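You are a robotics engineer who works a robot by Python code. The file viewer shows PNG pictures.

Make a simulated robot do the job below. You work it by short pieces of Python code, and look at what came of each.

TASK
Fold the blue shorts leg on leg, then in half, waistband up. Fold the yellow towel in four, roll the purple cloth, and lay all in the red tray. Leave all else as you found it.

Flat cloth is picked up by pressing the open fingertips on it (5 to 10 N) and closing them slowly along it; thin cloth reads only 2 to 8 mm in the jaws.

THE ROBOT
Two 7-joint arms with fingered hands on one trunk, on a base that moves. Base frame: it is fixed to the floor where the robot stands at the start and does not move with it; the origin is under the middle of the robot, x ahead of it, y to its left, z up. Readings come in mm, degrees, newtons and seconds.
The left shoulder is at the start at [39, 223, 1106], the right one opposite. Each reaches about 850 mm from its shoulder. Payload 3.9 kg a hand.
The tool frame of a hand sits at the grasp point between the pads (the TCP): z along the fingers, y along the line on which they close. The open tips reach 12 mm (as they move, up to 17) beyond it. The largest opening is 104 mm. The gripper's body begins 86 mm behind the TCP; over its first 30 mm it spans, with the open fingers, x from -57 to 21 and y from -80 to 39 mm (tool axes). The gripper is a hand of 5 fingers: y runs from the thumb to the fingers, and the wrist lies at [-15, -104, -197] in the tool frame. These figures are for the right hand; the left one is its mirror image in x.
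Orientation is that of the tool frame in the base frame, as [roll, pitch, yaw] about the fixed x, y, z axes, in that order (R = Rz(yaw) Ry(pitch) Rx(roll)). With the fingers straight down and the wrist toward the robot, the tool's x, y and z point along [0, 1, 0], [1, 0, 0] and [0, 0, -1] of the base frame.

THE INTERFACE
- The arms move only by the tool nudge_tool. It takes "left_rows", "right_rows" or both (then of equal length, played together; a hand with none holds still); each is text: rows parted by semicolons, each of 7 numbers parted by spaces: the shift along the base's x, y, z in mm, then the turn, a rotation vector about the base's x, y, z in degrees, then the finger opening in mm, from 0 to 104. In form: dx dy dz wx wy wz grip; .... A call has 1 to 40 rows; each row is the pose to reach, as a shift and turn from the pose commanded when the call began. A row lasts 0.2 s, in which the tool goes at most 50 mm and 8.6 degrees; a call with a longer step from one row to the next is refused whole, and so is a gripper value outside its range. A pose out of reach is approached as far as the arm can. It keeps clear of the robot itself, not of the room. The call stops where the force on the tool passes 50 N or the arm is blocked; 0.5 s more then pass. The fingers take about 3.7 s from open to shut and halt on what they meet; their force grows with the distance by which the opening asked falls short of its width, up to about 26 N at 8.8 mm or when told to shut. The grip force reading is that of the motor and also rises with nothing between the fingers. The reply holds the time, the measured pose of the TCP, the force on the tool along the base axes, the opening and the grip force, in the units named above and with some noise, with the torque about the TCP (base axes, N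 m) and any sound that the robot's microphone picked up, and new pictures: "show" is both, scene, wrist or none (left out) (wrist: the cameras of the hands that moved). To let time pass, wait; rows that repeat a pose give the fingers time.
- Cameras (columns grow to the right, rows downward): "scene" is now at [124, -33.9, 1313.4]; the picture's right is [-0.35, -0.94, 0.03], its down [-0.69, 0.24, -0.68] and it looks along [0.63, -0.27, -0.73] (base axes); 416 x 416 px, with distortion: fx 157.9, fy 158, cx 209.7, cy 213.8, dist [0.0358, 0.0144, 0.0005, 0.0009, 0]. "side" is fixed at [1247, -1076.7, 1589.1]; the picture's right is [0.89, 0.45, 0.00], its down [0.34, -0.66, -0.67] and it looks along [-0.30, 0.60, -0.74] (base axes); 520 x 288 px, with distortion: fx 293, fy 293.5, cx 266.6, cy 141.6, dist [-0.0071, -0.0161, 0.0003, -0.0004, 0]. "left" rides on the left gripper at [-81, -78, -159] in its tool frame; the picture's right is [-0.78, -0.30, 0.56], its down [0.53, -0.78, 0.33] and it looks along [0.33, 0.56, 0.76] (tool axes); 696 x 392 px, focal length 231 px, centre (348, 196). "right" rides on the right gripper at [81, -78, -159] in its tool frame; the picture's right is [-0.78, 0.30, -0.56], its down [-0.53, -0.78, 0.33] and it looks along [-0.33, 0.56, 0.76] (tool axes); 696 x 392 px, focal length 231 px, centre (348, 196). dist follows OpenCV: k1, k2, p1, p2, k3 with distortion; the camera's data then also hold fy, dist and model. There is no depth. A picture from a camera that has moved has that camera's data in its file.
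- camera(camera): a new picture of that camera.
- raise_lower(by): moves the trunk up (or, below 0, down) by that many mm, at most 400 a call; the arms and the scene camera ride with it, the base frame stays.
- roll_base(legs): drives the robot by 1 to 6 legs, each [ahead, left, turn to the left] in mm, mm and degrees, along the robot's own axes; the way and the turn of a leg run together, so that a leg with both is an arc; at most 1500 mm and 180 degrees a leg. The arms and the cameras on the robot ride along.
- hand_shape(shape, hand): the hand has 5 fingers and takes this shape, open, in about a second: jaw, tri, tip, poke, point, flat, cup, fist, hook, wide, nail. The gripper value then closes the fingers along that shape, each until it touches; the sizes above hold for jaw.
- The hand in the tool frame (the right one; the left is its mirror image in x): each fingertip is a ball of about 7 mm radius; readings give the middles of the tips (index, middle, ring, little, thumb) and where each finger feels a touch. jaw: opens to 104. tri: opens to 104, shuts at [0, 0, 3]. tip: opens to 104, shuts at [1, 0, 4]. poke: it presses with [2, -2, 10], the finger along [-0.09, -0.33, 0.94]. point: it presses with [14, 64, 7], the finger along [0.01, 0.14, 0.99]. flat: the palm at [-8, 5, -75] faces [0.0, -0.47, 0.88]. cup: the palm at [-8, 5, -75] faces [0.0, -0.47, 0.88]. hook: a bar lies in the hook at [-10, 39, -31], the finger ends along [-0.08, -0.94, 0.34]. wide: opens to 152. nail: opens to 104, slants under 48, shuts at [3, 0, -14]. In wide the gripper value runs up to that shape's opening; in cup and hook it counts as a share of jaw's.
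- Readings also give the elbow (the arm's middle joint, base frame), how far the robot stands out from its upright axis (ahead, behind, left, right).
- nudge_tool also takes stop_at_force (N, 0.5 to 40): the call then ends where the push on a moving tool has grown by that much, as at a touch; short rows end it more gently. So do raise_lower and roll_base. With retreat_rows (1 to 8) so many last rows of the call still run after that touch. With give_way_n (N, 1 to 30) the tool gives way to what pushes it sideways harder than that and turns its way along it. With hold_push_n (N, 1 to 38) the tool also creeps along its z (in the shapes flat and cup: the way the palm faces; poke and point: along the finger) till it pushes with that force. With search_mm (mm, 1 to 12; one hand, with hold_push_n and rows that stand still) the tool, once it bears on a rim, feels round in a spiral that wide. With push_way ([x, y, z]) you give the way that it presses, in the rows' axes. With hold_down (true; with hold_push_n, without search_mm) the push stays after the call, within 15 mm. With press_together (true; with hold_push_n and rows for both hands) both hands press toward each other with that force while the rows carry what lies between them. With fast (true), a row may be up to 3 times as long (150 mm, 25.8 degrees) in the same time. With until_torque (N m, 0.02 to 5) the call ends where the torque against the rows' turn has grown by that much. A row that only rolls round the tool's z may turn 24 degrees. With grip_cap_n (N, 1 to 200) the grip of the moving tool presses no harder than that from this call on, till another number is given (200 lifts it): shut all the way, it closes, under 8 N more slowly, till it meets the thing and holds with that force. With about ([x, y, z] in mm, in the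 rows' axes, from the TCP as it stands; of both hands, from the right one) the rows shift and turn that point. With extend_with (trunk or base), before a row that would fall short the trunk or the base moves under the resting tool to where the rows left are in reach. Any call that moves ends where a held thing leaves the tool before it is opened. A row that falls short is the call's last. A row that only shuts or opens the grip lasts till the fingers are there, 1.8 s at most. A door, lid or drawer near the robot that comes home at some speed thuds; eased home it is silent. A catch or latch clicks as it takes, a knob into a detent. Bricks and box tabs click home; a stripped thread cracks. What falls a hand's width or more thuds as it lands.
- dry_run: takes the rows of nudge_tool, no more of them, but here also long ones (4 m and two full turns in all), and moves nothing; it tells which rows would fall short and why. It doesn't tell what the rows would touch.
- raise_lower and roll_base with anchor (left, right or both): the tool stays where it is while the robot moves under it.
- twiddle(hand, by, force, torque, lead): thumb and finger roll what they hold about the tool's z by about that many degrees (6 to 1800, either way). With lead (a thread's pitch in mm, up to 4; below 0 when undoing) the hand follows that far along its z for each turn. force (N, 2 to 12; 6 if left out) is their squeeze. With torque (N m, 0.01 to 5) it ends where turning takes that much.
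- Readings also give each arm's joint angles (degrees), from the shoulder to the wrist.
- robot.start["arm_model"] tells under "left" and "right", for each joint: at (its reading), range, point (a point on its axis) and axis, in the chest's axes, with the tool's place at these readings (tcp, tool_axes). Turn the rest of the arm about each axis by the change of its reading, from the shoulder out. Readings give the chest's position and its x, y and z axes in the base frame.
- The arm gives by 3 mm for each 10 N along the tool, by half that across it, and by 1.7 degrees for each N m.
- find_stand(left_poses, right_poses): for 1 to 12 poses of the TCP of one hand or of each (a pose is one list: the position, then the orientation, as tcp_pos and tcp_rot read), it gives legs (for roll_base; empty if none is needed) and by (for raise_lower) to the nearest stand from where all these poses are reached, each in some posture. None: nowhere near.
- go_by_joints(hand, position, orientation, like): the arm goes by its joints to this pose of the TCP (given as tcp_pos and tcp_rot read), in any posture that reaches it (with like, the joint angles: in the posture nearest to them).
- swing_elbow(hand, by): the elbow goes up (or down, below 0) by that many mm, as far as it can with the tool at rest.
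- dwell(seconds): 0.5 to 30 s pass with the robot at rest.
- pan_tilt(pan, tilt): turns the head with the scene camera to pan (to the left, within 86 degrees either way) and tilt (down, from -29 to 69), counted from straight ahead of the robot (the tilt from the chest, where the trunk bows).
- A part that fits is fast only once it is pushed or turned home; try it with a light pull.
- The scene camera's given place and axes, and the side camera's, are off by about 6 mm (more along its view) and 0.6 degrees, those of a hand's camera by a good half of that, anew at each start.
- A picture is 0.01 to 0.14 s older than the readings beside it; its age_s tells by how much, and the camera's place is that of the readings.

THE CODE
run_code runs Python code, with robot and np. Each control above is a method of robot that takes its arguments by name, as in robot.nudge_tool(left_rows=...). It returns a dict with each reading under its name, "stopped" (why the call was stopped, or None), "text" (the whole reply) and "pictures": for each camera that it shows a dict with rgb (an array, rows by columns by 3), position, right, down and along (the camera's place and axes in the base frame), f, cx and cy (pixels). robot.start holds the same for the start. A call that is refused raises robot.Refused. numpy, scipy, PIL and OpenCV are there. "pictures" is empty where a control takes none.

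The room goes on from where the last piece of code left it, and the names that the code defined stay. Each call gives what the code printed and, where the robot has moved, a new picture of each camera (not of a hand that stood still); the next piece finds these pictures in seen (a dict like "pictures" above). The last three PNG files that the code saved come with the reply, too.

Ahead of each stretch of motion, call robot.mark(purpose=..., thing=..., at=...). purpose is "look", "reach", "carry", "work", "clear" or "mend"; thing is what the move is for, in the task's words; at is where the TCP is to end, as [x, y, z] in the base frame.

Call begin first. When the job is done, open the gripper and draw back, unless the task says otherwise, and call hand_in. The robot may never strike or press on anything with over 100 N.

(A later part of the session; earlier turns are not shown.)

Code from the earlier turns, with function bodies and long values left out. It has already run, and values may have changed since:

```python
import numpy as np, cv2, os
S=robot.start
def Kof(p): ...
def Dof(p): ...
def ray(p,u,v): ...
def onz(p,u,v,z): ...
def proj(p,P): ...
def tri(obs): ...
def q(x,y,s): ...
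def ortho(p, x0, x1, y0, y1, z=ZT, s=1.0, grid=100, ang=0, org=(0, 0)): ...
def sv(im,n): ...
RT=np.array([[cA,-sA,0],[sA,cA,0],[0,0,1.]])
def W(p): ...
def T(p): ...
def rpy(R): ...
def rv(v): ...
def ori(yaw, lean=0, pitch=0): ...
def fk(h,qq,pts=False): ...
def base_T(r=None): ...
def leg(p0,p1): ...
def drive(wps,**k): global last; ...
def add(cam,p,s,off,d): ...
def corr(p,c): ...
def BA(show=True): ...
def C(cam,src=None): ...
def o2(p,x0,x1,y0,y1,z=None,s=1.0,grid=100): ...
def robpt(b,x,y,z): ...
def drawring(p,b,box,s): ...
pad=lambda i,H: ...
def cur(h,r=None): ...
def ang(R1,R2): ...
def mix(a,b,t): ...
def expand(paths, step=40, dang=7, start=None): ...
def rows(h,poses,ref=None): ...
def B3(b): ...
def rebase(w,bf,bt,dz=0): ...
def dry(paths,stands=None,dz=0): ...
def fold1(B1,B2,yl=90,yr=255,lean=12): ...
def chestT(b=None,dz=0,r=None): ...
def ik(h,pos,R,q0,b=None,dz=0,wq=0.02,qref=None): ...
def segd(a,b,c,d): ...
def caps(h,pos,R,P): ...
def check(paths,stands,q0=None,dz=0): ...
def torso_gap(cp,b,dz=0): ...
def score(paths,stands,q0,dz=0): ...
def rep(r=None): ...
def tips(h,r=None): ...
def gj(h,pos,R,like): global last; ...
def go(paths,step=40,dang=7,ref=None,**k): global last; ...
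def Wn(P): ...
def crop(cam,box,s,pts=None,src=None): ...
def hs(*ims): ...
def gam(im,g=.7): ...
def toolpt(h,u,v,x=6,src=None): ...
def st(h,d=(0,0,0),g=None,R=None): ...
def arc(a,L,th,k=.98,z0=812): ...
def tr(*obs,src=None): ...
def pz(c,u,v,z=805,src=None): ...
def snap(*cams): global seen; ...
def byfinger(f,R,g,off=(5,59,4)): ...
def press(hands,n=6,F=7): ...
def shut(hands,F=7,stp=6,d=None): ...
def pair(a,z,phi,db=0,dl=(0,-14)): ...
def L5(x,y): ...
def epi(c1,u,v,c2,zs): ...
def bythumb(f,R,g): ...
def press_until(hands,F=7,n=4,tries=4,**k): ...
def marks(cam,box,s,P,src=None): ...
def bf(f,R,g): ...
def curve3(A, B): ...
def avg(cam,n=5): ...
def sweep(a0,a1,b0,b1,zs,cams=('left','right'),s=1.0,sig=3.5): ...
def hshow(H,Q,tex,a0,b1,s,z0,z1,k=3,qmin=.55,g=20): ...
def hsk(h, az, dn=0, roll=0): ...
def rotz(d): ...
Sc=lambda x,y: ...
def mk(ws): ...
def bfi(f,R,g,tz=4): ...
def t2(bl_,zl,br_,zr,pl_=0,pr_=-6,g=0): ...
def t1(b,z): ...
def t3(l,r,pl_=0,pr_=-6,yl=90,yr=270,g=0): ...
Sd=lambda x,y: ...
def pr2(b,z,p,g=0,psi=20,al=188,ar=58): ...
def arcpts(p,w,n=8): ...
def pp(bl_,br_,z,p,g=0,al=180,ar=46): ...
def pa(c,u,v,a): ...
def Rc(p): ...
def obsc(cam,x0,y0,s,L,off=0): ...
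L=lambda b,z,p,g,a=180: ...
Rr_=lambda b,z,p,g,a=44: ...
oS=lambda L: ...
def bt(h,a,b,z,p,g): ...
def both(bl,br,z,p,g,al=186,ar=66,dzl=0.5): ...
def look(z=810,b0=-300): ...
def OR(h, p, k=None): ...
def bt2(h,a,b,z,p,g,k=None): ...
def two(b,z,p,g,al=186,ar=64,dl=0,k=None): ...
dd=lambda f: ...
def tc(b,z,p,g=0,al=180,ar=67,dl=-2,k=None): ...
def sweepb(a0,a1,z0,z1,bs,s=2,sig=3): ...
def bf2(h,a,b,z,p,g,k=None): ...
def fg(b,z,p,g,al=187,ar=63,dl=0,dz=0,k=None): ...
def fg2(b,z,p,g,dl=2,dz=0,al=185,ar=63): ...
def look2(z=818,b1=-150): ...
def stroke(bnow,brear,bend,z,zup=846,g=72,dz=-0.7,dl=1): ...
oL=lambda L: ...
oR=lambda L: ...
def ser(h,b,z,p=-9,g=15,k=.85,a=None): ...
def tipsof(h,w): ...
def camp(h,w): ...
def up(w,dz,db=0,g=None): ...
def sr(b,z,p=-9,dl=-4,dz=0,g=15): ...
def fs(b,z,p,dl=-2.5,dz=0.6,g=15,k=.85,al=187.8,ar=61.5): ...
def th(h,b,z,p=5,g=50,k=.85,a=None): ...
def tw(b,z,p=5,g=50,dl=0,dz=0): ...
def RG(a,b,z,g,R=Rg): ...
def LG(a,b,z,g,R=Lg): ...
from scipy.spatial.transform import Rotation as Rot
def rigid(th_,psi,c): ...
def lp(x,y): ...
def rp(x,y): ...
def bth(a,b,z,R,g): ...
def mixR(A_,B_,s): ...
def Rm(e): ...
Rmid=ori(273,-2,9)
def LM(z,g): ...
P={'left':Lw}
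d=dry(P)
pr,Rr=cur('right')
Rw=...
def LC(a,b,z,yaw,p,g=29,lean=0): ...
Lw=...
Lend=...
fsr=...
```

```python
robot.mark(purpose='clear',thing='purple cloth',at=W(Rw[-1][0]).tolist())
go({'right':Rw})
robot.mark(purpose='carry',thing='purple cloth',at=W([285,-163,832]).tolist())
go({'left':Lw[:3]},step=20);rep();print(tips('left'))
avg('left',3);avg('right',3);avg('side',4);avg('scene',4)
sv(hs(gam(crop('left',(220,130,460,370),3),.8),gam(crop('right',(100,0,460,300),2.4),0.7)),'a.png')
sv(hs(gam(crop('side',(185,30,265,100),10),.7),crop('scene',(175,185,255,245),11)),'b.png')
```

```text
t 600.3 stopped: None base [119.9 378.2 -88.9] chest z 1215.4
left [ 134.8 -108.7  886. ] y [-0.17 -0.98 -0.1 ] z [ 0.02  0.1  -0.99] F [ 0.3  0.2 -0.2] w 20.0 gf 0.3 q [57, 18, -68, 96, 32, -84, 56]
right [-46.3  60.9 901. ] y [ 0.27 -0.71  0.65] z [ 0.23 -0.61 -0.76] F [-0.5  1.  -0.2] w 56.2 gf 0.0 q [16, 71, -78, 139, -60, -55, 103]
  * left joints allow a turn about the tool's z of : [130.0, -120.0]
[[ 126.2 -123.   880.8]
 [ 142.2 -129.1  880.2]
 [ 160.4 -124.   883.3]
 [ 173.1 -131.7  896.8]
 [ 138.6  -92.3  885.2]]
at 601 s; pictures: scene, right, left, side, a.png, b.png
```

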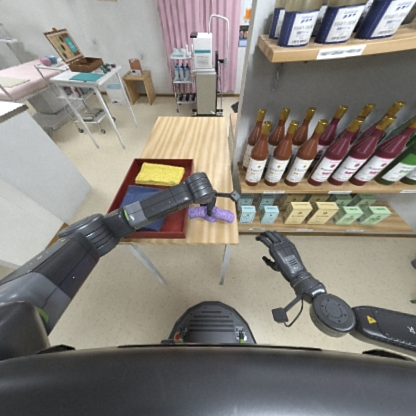

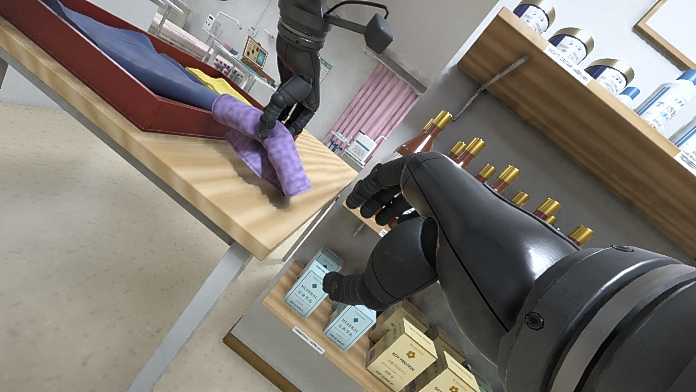

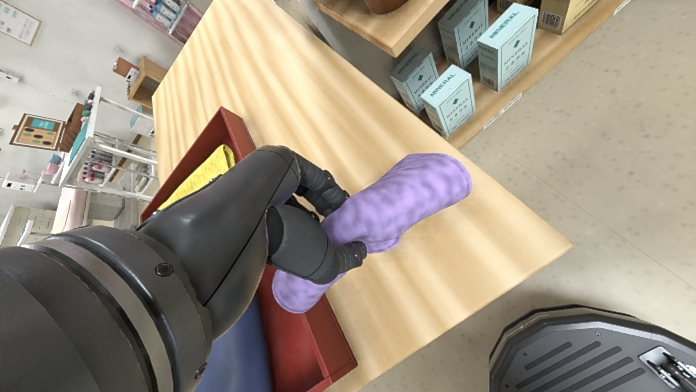

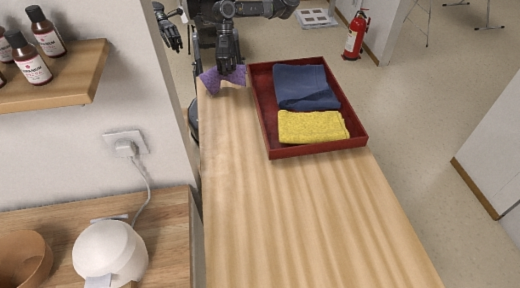

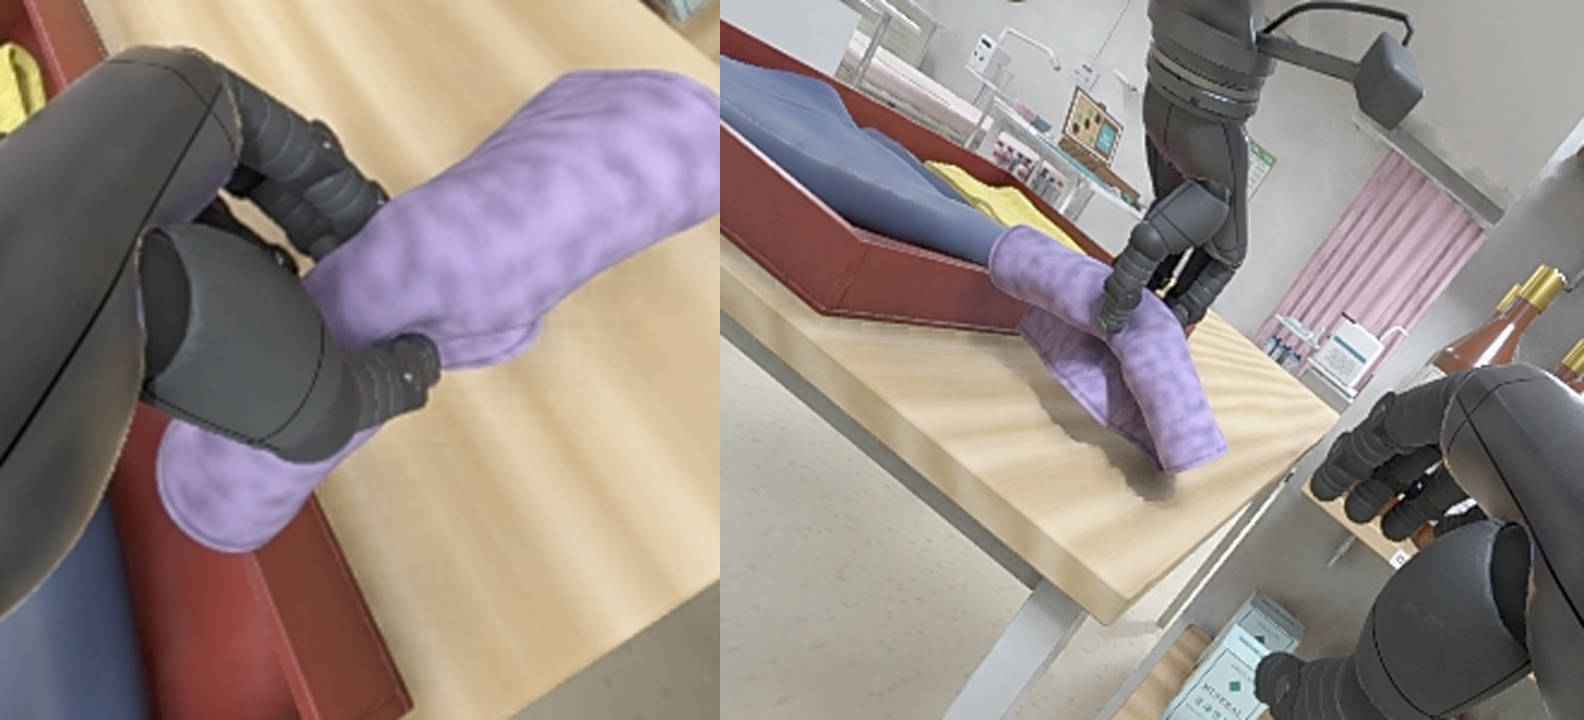

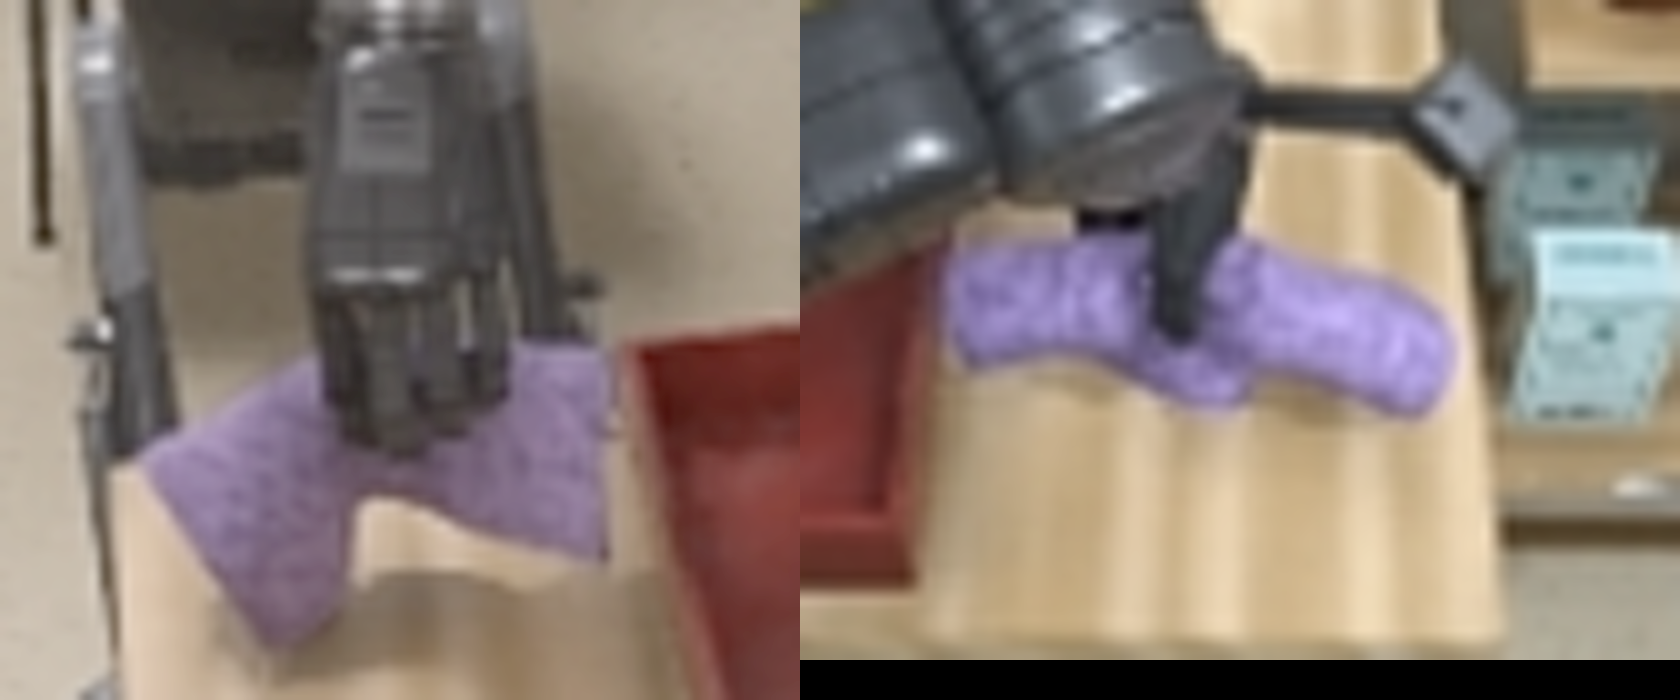

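```python
Lw=[LC(142,-112,908,254,5),LC(156,-118,928,245,4),LC(180,-127,940,234,4),LC(212,-138,944,222,4),LC(248,-148,944,210,4),LC(282,-156,942,199,4),LC(312,-161,938,189,5),LC(335,-163,930,182,5)]
P={'left':Lw};d=dry(P);print(d)
if 'every row' in d:
    go(P,step=22,dang=6.5);rep();print(tips('left'))
    avg('left',3);avg('right',3);avg('side',4);avg('scene',4)
    sv(hs(gam(crop('left',(160,60,560,392),2.2),.8),gam(crop('right',(0,0,360,300),2.4),0.7)),'a.png')
    sv(hs(gam(crop('side',(225,30,345,130),7),.7),crop('scene',(105,165,205,250),8)),'b.png')
```

```text
every row is in reach
t 604.8 stopped: None base [119.9 378.2 -88.9] chest z 1215.1
left [ 336.  -162.9  930.5] y [-1.   -0.03 -0.09] z [ 0.09  0.01 -1.  ] F [ 0.1  0.  -0.2] w 20.0 gf 0.2 q [66, 34, -57, 64, 93, -84, -66]
right [-45.6  60.7 901. ] y [ 0.28 -0.71  0.65] z [ 0.23 -0.61 -0.76] F [-0.5  1.  -0.1] w 56.2 gf 0.1 q [16, 71, -78, 139, -60, -55, 103]
  * left joints allow a turn about the tool's z of : [50.0, -240.0]
[[ 320.2 -157.4  925.6]
 [ 317.5 -174.3  924.9]
 [ 326.1 -191.   927.7]
 [ 321.4 -205.2  941.2]
 [ 352.8 -163.4  929.5]]
at 605 s; pictures: scene, left, side, a.png, b.png
```

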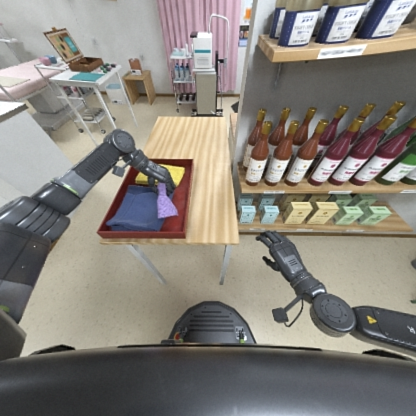

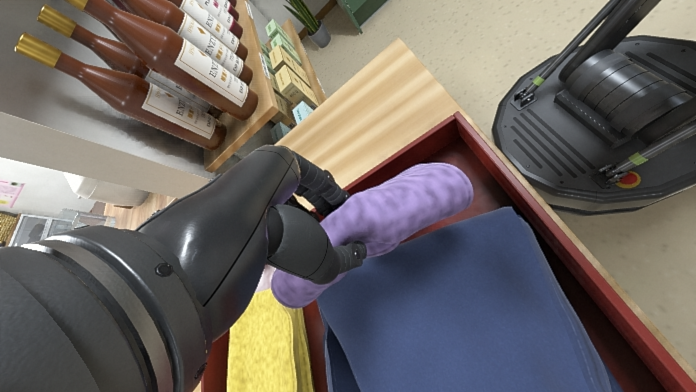

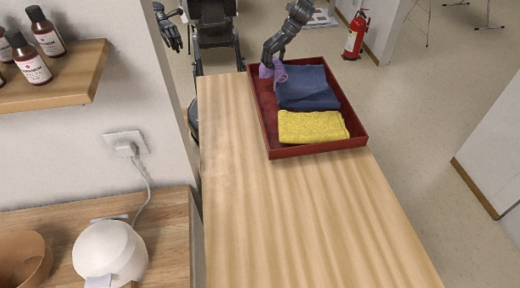

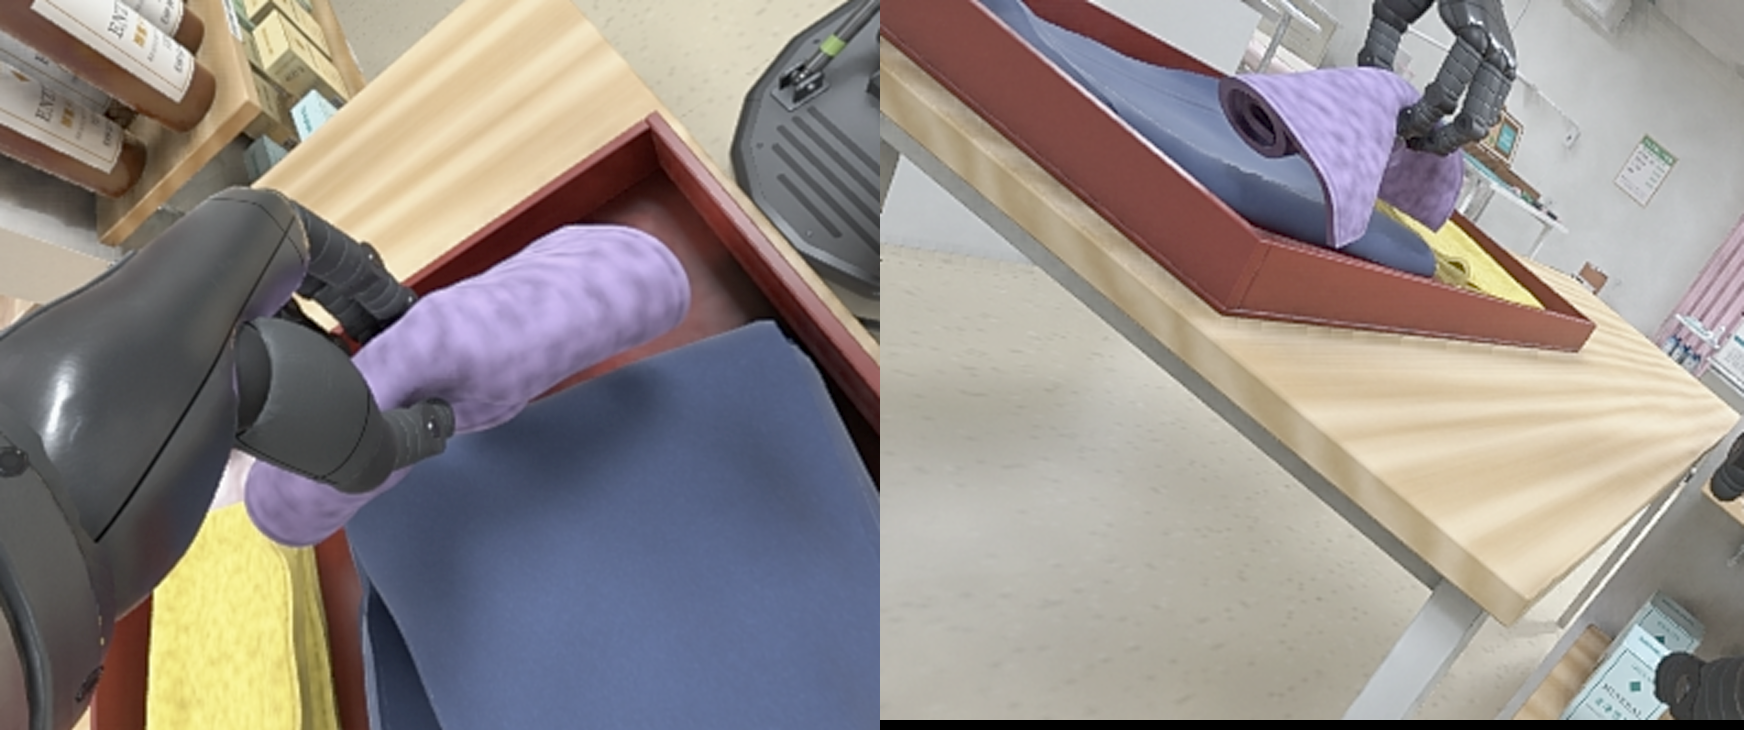

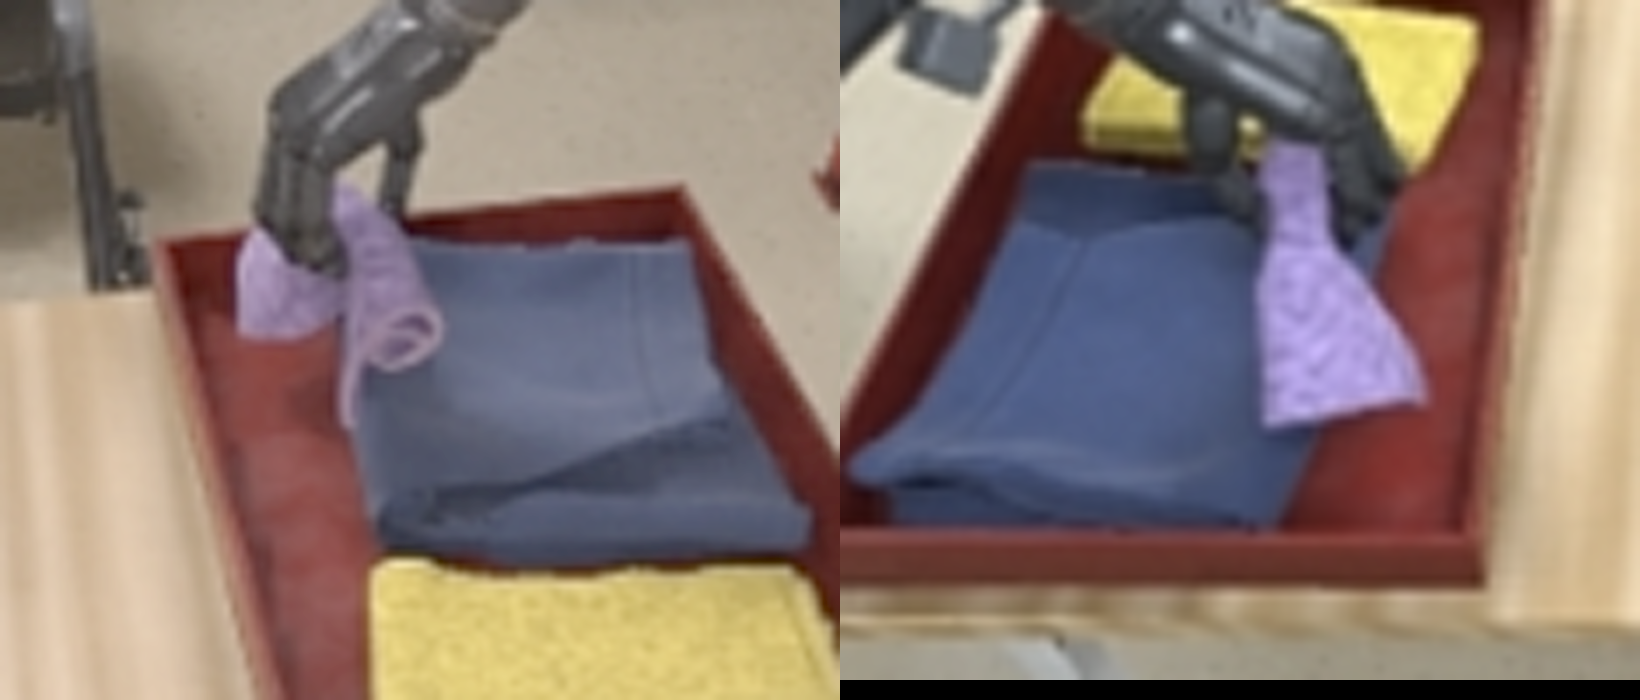

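```python
o=-.5
print('near flap corner',tr(('right',191.7+o,102.9+o),('scene',178.1+o,215.3+o),('side',259.6+o,77.9+o)))
print('far flap corner',tr(('right',233.5+o,96+o),('side',274.7+o,91.1+o)))
print('near roll end centre',tr(('right',(1255-880)/2.4+o,115/2.4+o),('scene',105+(1295-840)/8+o,165+425/8+o)))
print('near roll end top',tr(('right',(1245-880)/2.4+o,78/2.4+o),('left',160+680/2.2,60+265/2.2)))
for z in (890,900,910,920): print('far end centre',z,pz('side',225+405/7+o,30+338/7+o,z),pz('left',160+275/2.2,60+520/2.2,z+15))
# shorts' edge, silhouettes from left, scene, side, right
for z in (815,825,835,845):
    print(z,'left',[pz('left',160+x/2.2+o,60+y/2.2+o,z).tolist() for x,y in [(770,322),(650,355),(535,400),(350,520)]],
      'scene',[pz('scene',105+(x-840)/8+o,165+y/8+o,z).tolist() for x,y in [(1280,520),(1320,430),(1380,270)]],'side',[pz('side',225+x/7+o,30+y/7+o,z).tolist() for x,y in [(358,430),(372,500)]])
for a in (345,370,400):
    c=C('right');out=[]
    for x,y in [(1190,68),(1390,207),(1430,250)]:
        p1=pz('right',(x-880)/2.4,y/2.4,900);p2=pz('right',(x-880)/2.4,y/2.4,800);s=(a-p1[0])/(p2[0]-p1[0]);out.append((p1+s*(p2-p1)).round().tolist())
    print(a,out)
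sv(hs(gam(o2(C('left'),220,460,-330,0,830,2.6,20),.6),gam(o2(C('scene'),220,460,-330,0,830,2.6,20),.7)),'a.png')
```

```text
near flap corner (array([ 279.8, -121.8,  842.1]), [2.0, 1.4, 1.0])
far flap corner (array([ 317.9, -252.6,  869.3]), [0.6, 0.6])
near roll end centre (array([329.6, -75.1, 887.8]), [0.8, 0.8])
near roll end top (array([333.1, -62.4, 903.9]), [2.4, 2.4])
far end centre 890 [ 358.9 -205.9  890. ] [ 350.4 -272.9  905. ]
far end centre 900 [ 355.6 -219.2  900. ] [ 353.  -262.9  915. ]
far end centre 910 [ 352.3 -232.6  910. ] [ 355.6 -252.9  925. ]
far end centre 920 [ 349. -246.  920.] [ 358.3 -242.9  935. ]
815 left [[349.1, -35.1, 815.0], [338.2, -88.3, 815.0], [332.4, -153.6, 815.0], [348.0, -299.4, 815.0]] scene [[353.9, -62.5, 815.0], [343.9, -122.8, 815.0], [330.1, -247.1, 815.0]] side [[337.3, -189.5, 815.0], [332.8, -253.0, 815.0]]
825 left [[350.9, -36.7, 825.0], [340.5, -88.0, 825.0], [334.8, -151.0, 825.0], [349.9, -291.7, 825.0]] scene [[350.0, -56.5, 825.0], [340.2, -115.7, 825.0], [326.6, -238.0, 825.0]] side [[334.6, -201.8, 825.0], [330.2, -264.5, 825.0]]
835 left [[352.7, -38.2, 835.0], [342.7, -87.7, 835.0], [337.3, -148.3, 835.0], [351.8, -283.9, 835.0]] scene [[346.1, -50.5, 835.0], [336.5, -108.7, 835.0], [323.1, -228.8, 835.0]] side [[331.9, -214.1, 835.0], [327.5, -275.9, 835.0]]
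845 left [[354.6, -39.8, 845.0], [344.9, -87.4, 845.0], [339.7, -145.7, 845.0], [353.6, -276.1, 845.0]] scene [[342.2, -44.5, 845.0], [332.8, -101.6, 845.0], [319.6, -219.7, 845.0]] side [[329.2, -226.3, 845.0], [324.9, -287.4, 845.0]]
345 [[345.0, -50.0, 892.0], [345.0, -222.0, 863.0], [345.0, -294.0, 839.0]]
370 [[370.0, -69.0, 887.0], [370.0, -253.0, 856.0], [370.0, -330.0, 830.0]]
400 [[400.0, -92.0, 880.0], [400.0, -290.0, 847.0], [400.0, -373.0, 819.0]]
at 605 s; pictures: a.png
```

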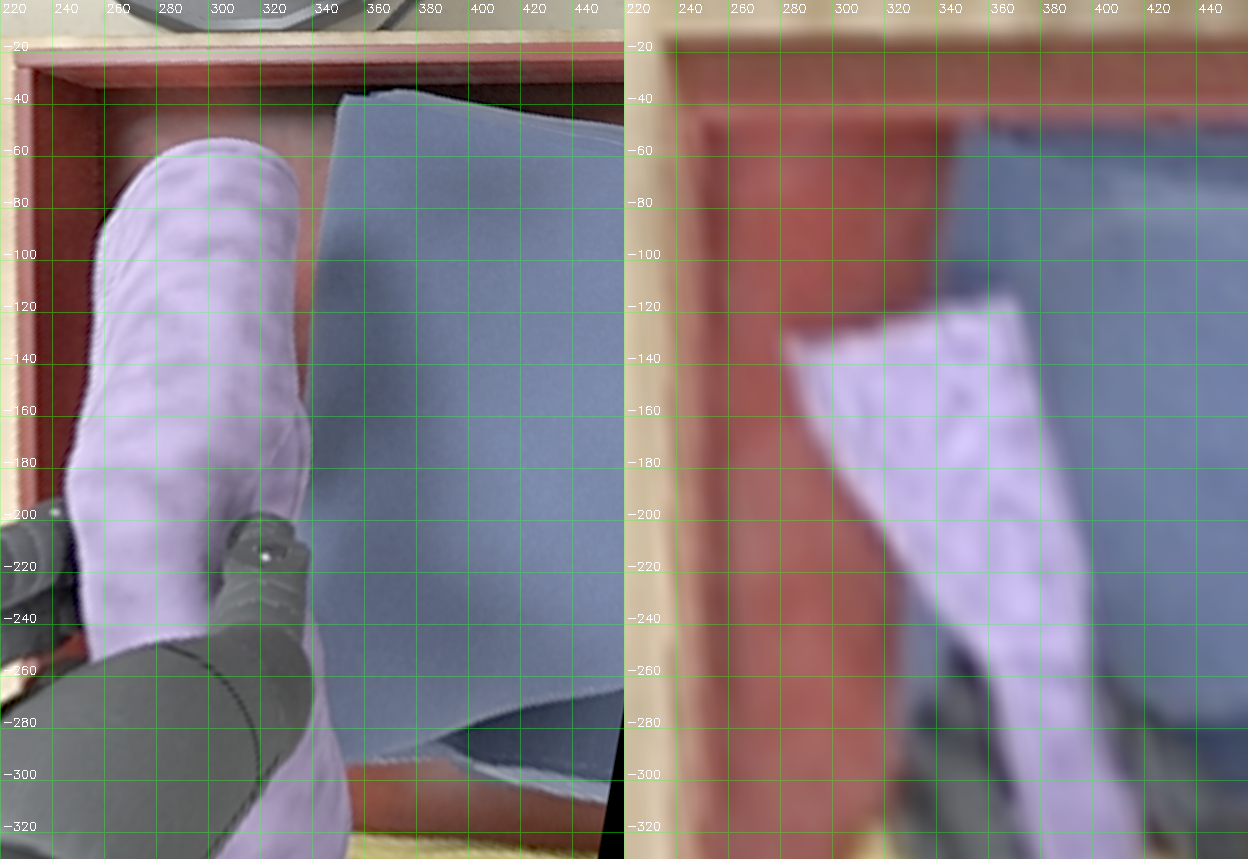

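```python
print([ (j['range']) for j in S['arm_model']['left']['joints']] if 'joints' in S['arm_model']['left'] else S['arm_model']['left'])
for p in (20,30,40,50):
    for lean in (0,):
        w=[LC(335,-163,930,182,5+(p-5)*s,lean=lean*s) for s in (.33,.66,1)]+[LC(325,-163,885,182,p,lean=lean)]
        print(p,lean,dry({'left':w}).replace('\n',' | ')[:300])
print(ori(182,10,5).round(2))
```

```text
{'at': [90.28, 9.82, -77.65, 96.13, 48.61, -96.7, 79.18], 'range': [[-66.0, 170.0], [-23.0, 147.0], [-147.0, 147.0], [2.0, 144.0], [-164.0, 164.0], [-115.0, 115.0], [-172.0, 172.0]], 'point': [[38.9, 155.6, 0.2], [38.9, 225.1, 0.1], [135.7, 241.9, 0.7], [365.0, 261.7, 6.2], [390.7, 168.7, 27.6], [402.8, -31.7, 71.8], [440.2, -31.8, 31.4]], 'axis': [[-0.0002, -1.0, 0.0019], [-0.0058, 0.0019, 1.0], [-0.9854, -0.1705, -0.0054], [0.0422, -0.2126, -0.9762], [-0.0591, 0.9749, -0.2149], [-0.7204, -0.1906, -0.6669], [-0.6795, 0.0008, 0.7337]], 'slides': [False, False, False, False, False, False, False], 'tcp': [526.7, -47.0, -113.9], 'tool_axes': [[-0.0016, 1.0, -0.0026], [0.9949, 0.0019, 0.1011], [0.1011, -0.0025, -0.9949]]}
20 0 every row is in reach
30 0 every row is in reach
40 0 every row is in reach
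50 0 every row is in reach
[[ 0.03 -1.    0.09]
 [-0.98 -0.05 -0.17]
 [ 0.17 -0.09 -0.98]]
at 606 s; pictures: scene, side
```

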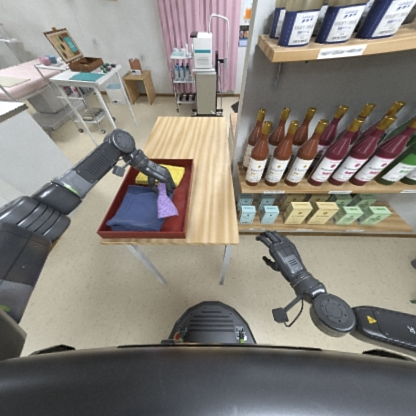

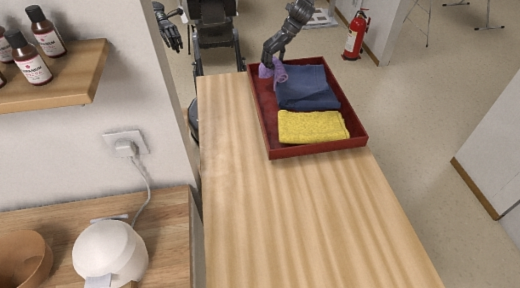

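```python
Lw=[LC(334,-163,930,182,14,lean=-3),LC(333,-163,929,182,23,lean=-6),LC(332,-163,927,182,32,lean=-8)]
P={'left':Lw};d=dry(P);print(d)
def lookT():
    avg('left',3);avg('right',3);avg('side',4);avg('scene',4)
    sv(hs(gam(crop('left',(160,60,560,392),2.2),.8),gam(crop('right',(100,0,300,150),4.8),0.7)),'a.png')
    sv(hs(gam(crop('side',(225,30,345,130),7),.7),crop('scene',(125,165,205,245),9)),'b.png')
if 'every row' in d:
    go(P,step=22,dang=5);rep();print(tips('left'))
    lookT()
```

```text
every row is in reach
t 608.1 stopped: None base [119.9 378.2 -88.9] chest z 1214.9
left [ 330.7 -163.   927.7] y [-0.85  0.04 -0.53] z [ 0.53  0.13 -0.84] F [ 0.5  0.3 -0.2] w 20.0 gf 0.4 q [76, 21, -72, 54, 80, -96, -58]
right [-46.   60.5 900.9] y [ 0.27 -0.71  0.65] z [ 0.23 -0.61 -0.76] F [-0.5  0.6  0. ] w 56.2 gf 0.1 q [16, 71, -78, 139, -60, -55, 103]
  * left joints allow a turn about the tool's z of : [20.0, -190.0]
[[ 318.8 -155.9  917.1]
 [ 316.8 -172.4  912.8]
 [ 323.3 -189.8  916.7]
 [ 313.  -205.3  924.5]
 [ 346.2 -164.3  934.2]]
at 608 s; pictures: scene, left, side, a.png, b.png
```

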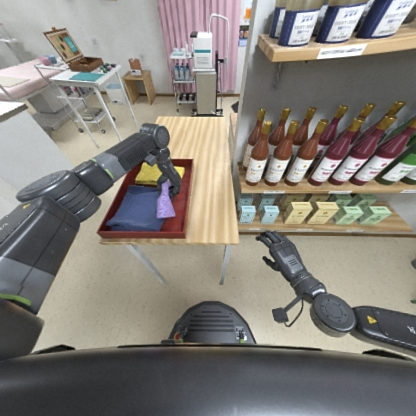

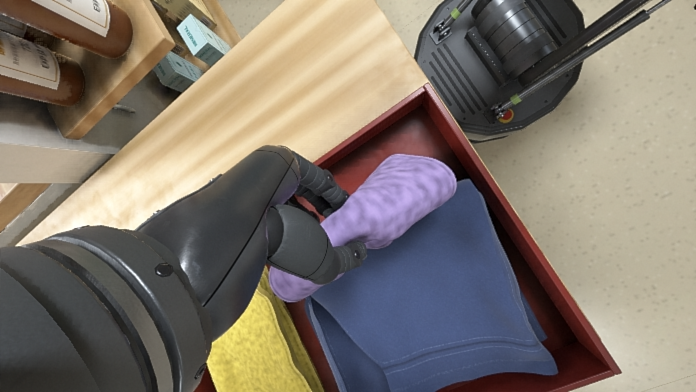

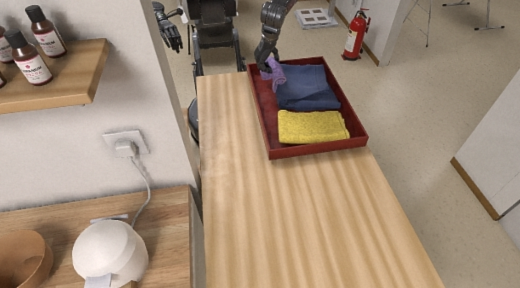

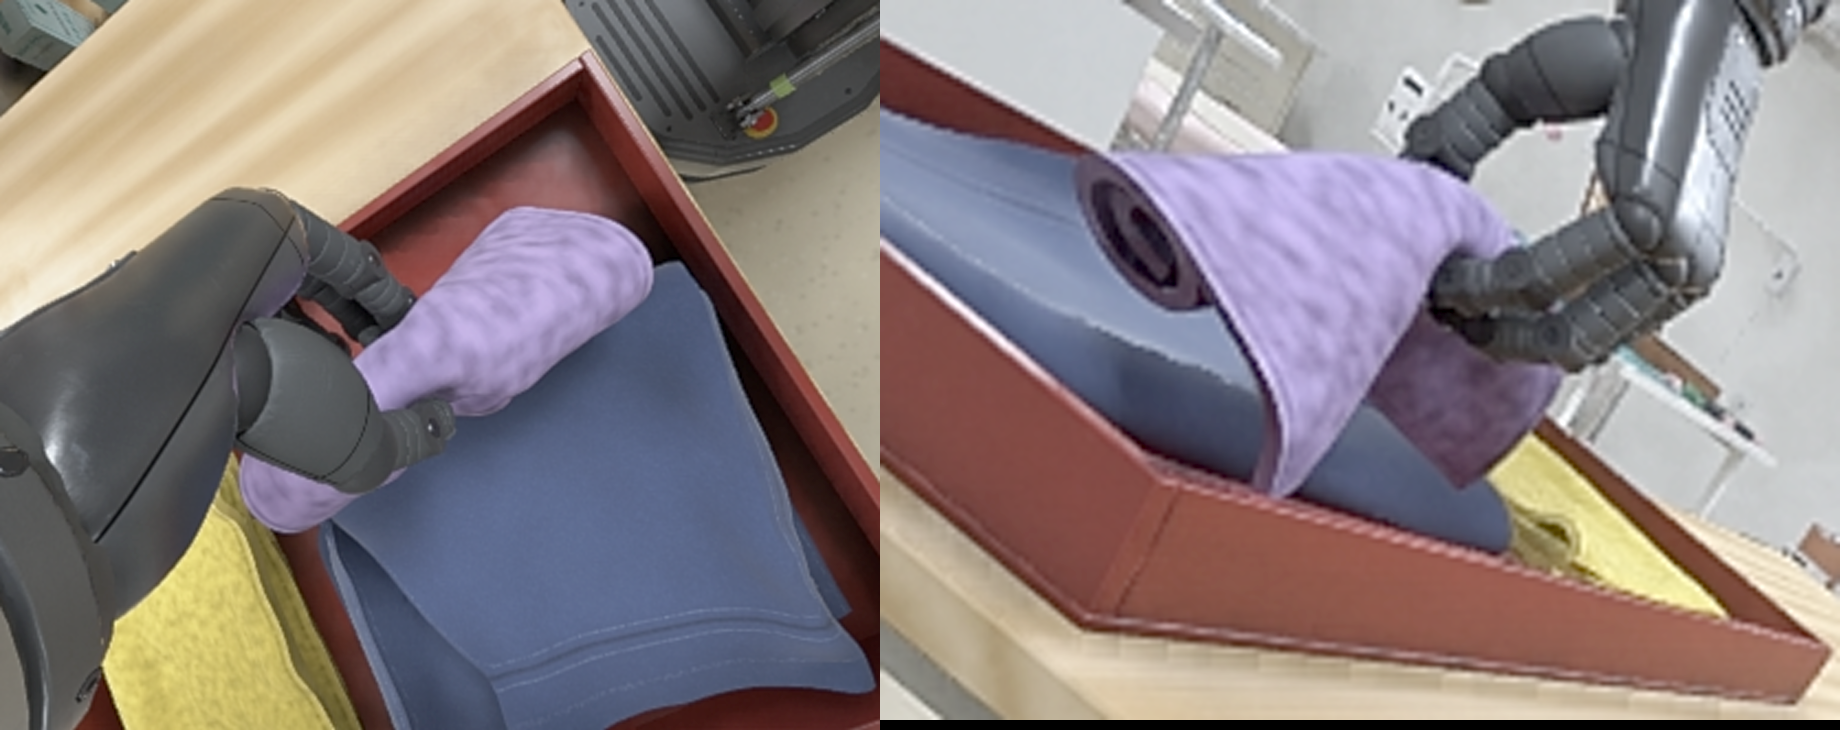

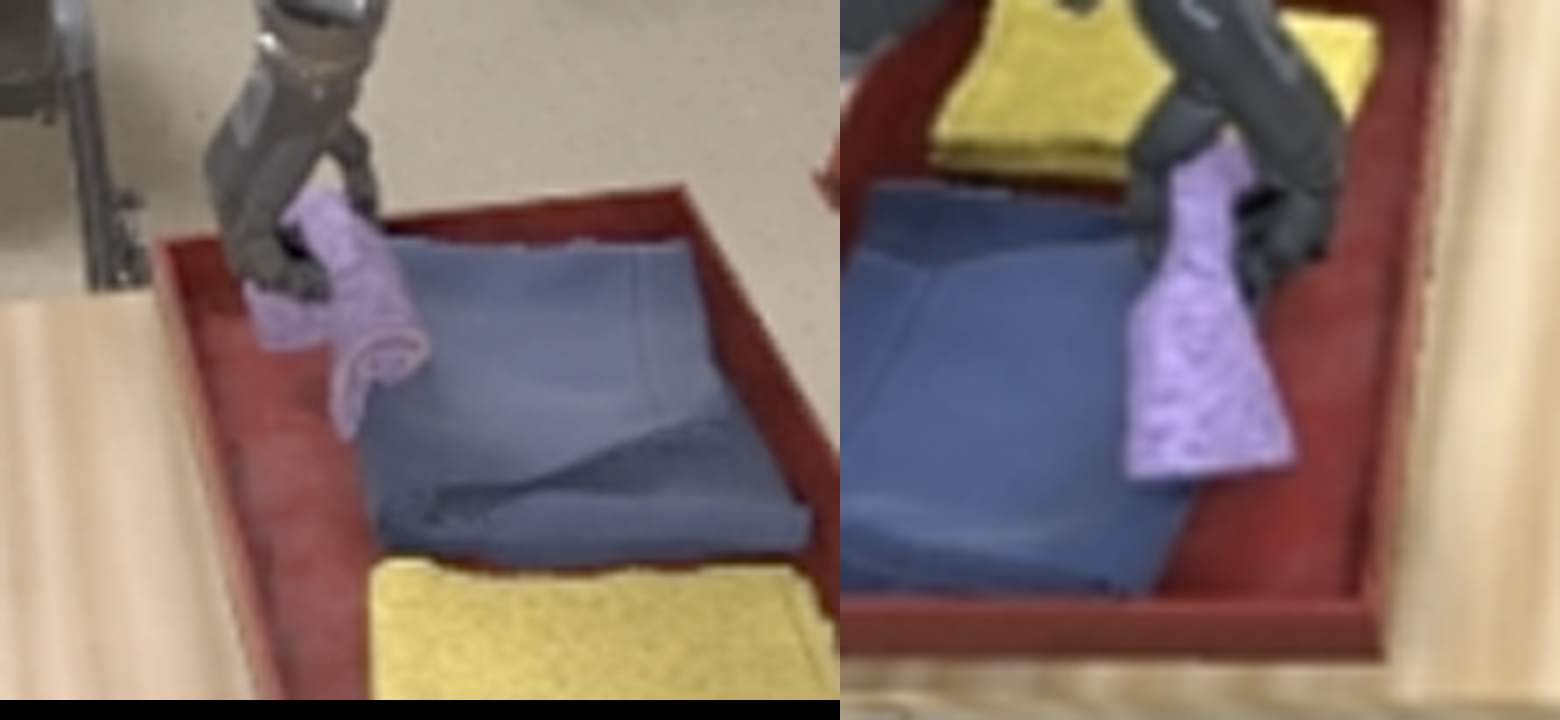

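```python
def rc(x,y): return ('right',100+(x-880)/4.8-.5,y/4.8-.5)
def sc(x,y): return ('scene',125+(x-840)/9-.5,165+y/9-.5)
def sd(x,y): return ('side',225+x/7-.5,30+y/7-.5)
def lc(x,y): return ('left',160+x/2.2-.5,60+y/2.2-.5)
print('near corner',tr(rc(1268,497),sd(265,350)))
print('near flap bulge',tr(rc(1285,410),sc(1295,462)),tr(rc(1285,410),lc(515,208)))
print('far corner',tr(rc(1462,490),sd(345,440)))
print('far flap bulge',tr(rc(1560,380),sd(332,385)))
print('near end centre',tr(rc(1145,232),sc(1175,475)))
print('near end top',tr(rc(1115,158),lc(645,245)))
```

```text
near corner (array([ 294.2, -119.3,  828.5]), [1.5, 1.5])
near flap bulge (array([283.6, -98.8, 865.3]), [2.0, 2.0]) (array([285. , -95.5, 864.9]), [1.4, 1.4])
far corner (array([ 320.6, -233.9,  845.6]), [0.7, 0.7])
far flap bulge (array([ 313. , -250.8,  905.3]), [7.9, 7.9])
near end centre (array([329.2, -76.1, 886.9]), [0.8, 0.8])
near end top (array([330.5, -61.3, 901.6]), [0.6, 0.6])
at 608 s; pictures: none, as the robot has not moved
```

```python
Lw=[LC(343,-164,924,182,33,lean=-8),LC(351,-165,914,182,34,lean=-8),LC(351,-165,903,182,34,lean=-8),LC(339,-165,897,182,33,lean=-8),LC(326,-165,892,182,31,lean=-8),LC(314,-165,886,182,28,lean=-7),
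    LC(306,-165,875,182,22,lean=-6),LC(304,-165,863,182,14,lean=-4),LC(303,-165,853,182,7,lean=-3)]
P={'left':Lw};d=dry(P);print(d)
if 'every row' in d:
    go(P,step=14,dang=5);rep();print(tips('left'))
    lookT()
    sv(hs(gam(o2(C('left'),220,400,-300,-20,828,3,20),.7),gam(o2(C('scene'),220,400,-300,-20,828,3,20),.8),gam(o2(C('side'),220,400,-300,-20,828,3,20),.8)),'c.png')
```

```text
every row is in reach
t 611.1 stopped: None base [119.9 378.2 -88.9] chest z 1215.3
left [ 303.6 -164.9  852.8] y [-0.99 -0.03 -0.12] z [ 0.12  0.05 -0.99] F [0.1 0.2 0.1] w 19.6 gf 0.7 q [63, 27, -62, 55, 91, -78, -69]
right [-45.7  60.7 900.9] y [ 0.27 -0.71  0.65] z [ 0.23 -0.61 -0.76] F [-0.4  0.8  0.1] w 56.2 gf 0.1 q [16, 71, -78, 139, -60, -55, 104]
  * left joints allow a turn about the tool's z of : [30.0, -210.0]
[[ 287.9 -159.2  847.6]
 [ 285.2 -176.   846.1]
 [ 293.8 -192.9  848.4]
 [ 288.6 -207.6  861.2]
 [ 320.  -164.3  852.3]]
at 611 s; pictures: scene, left, side, a.png, b.png, c.png
```

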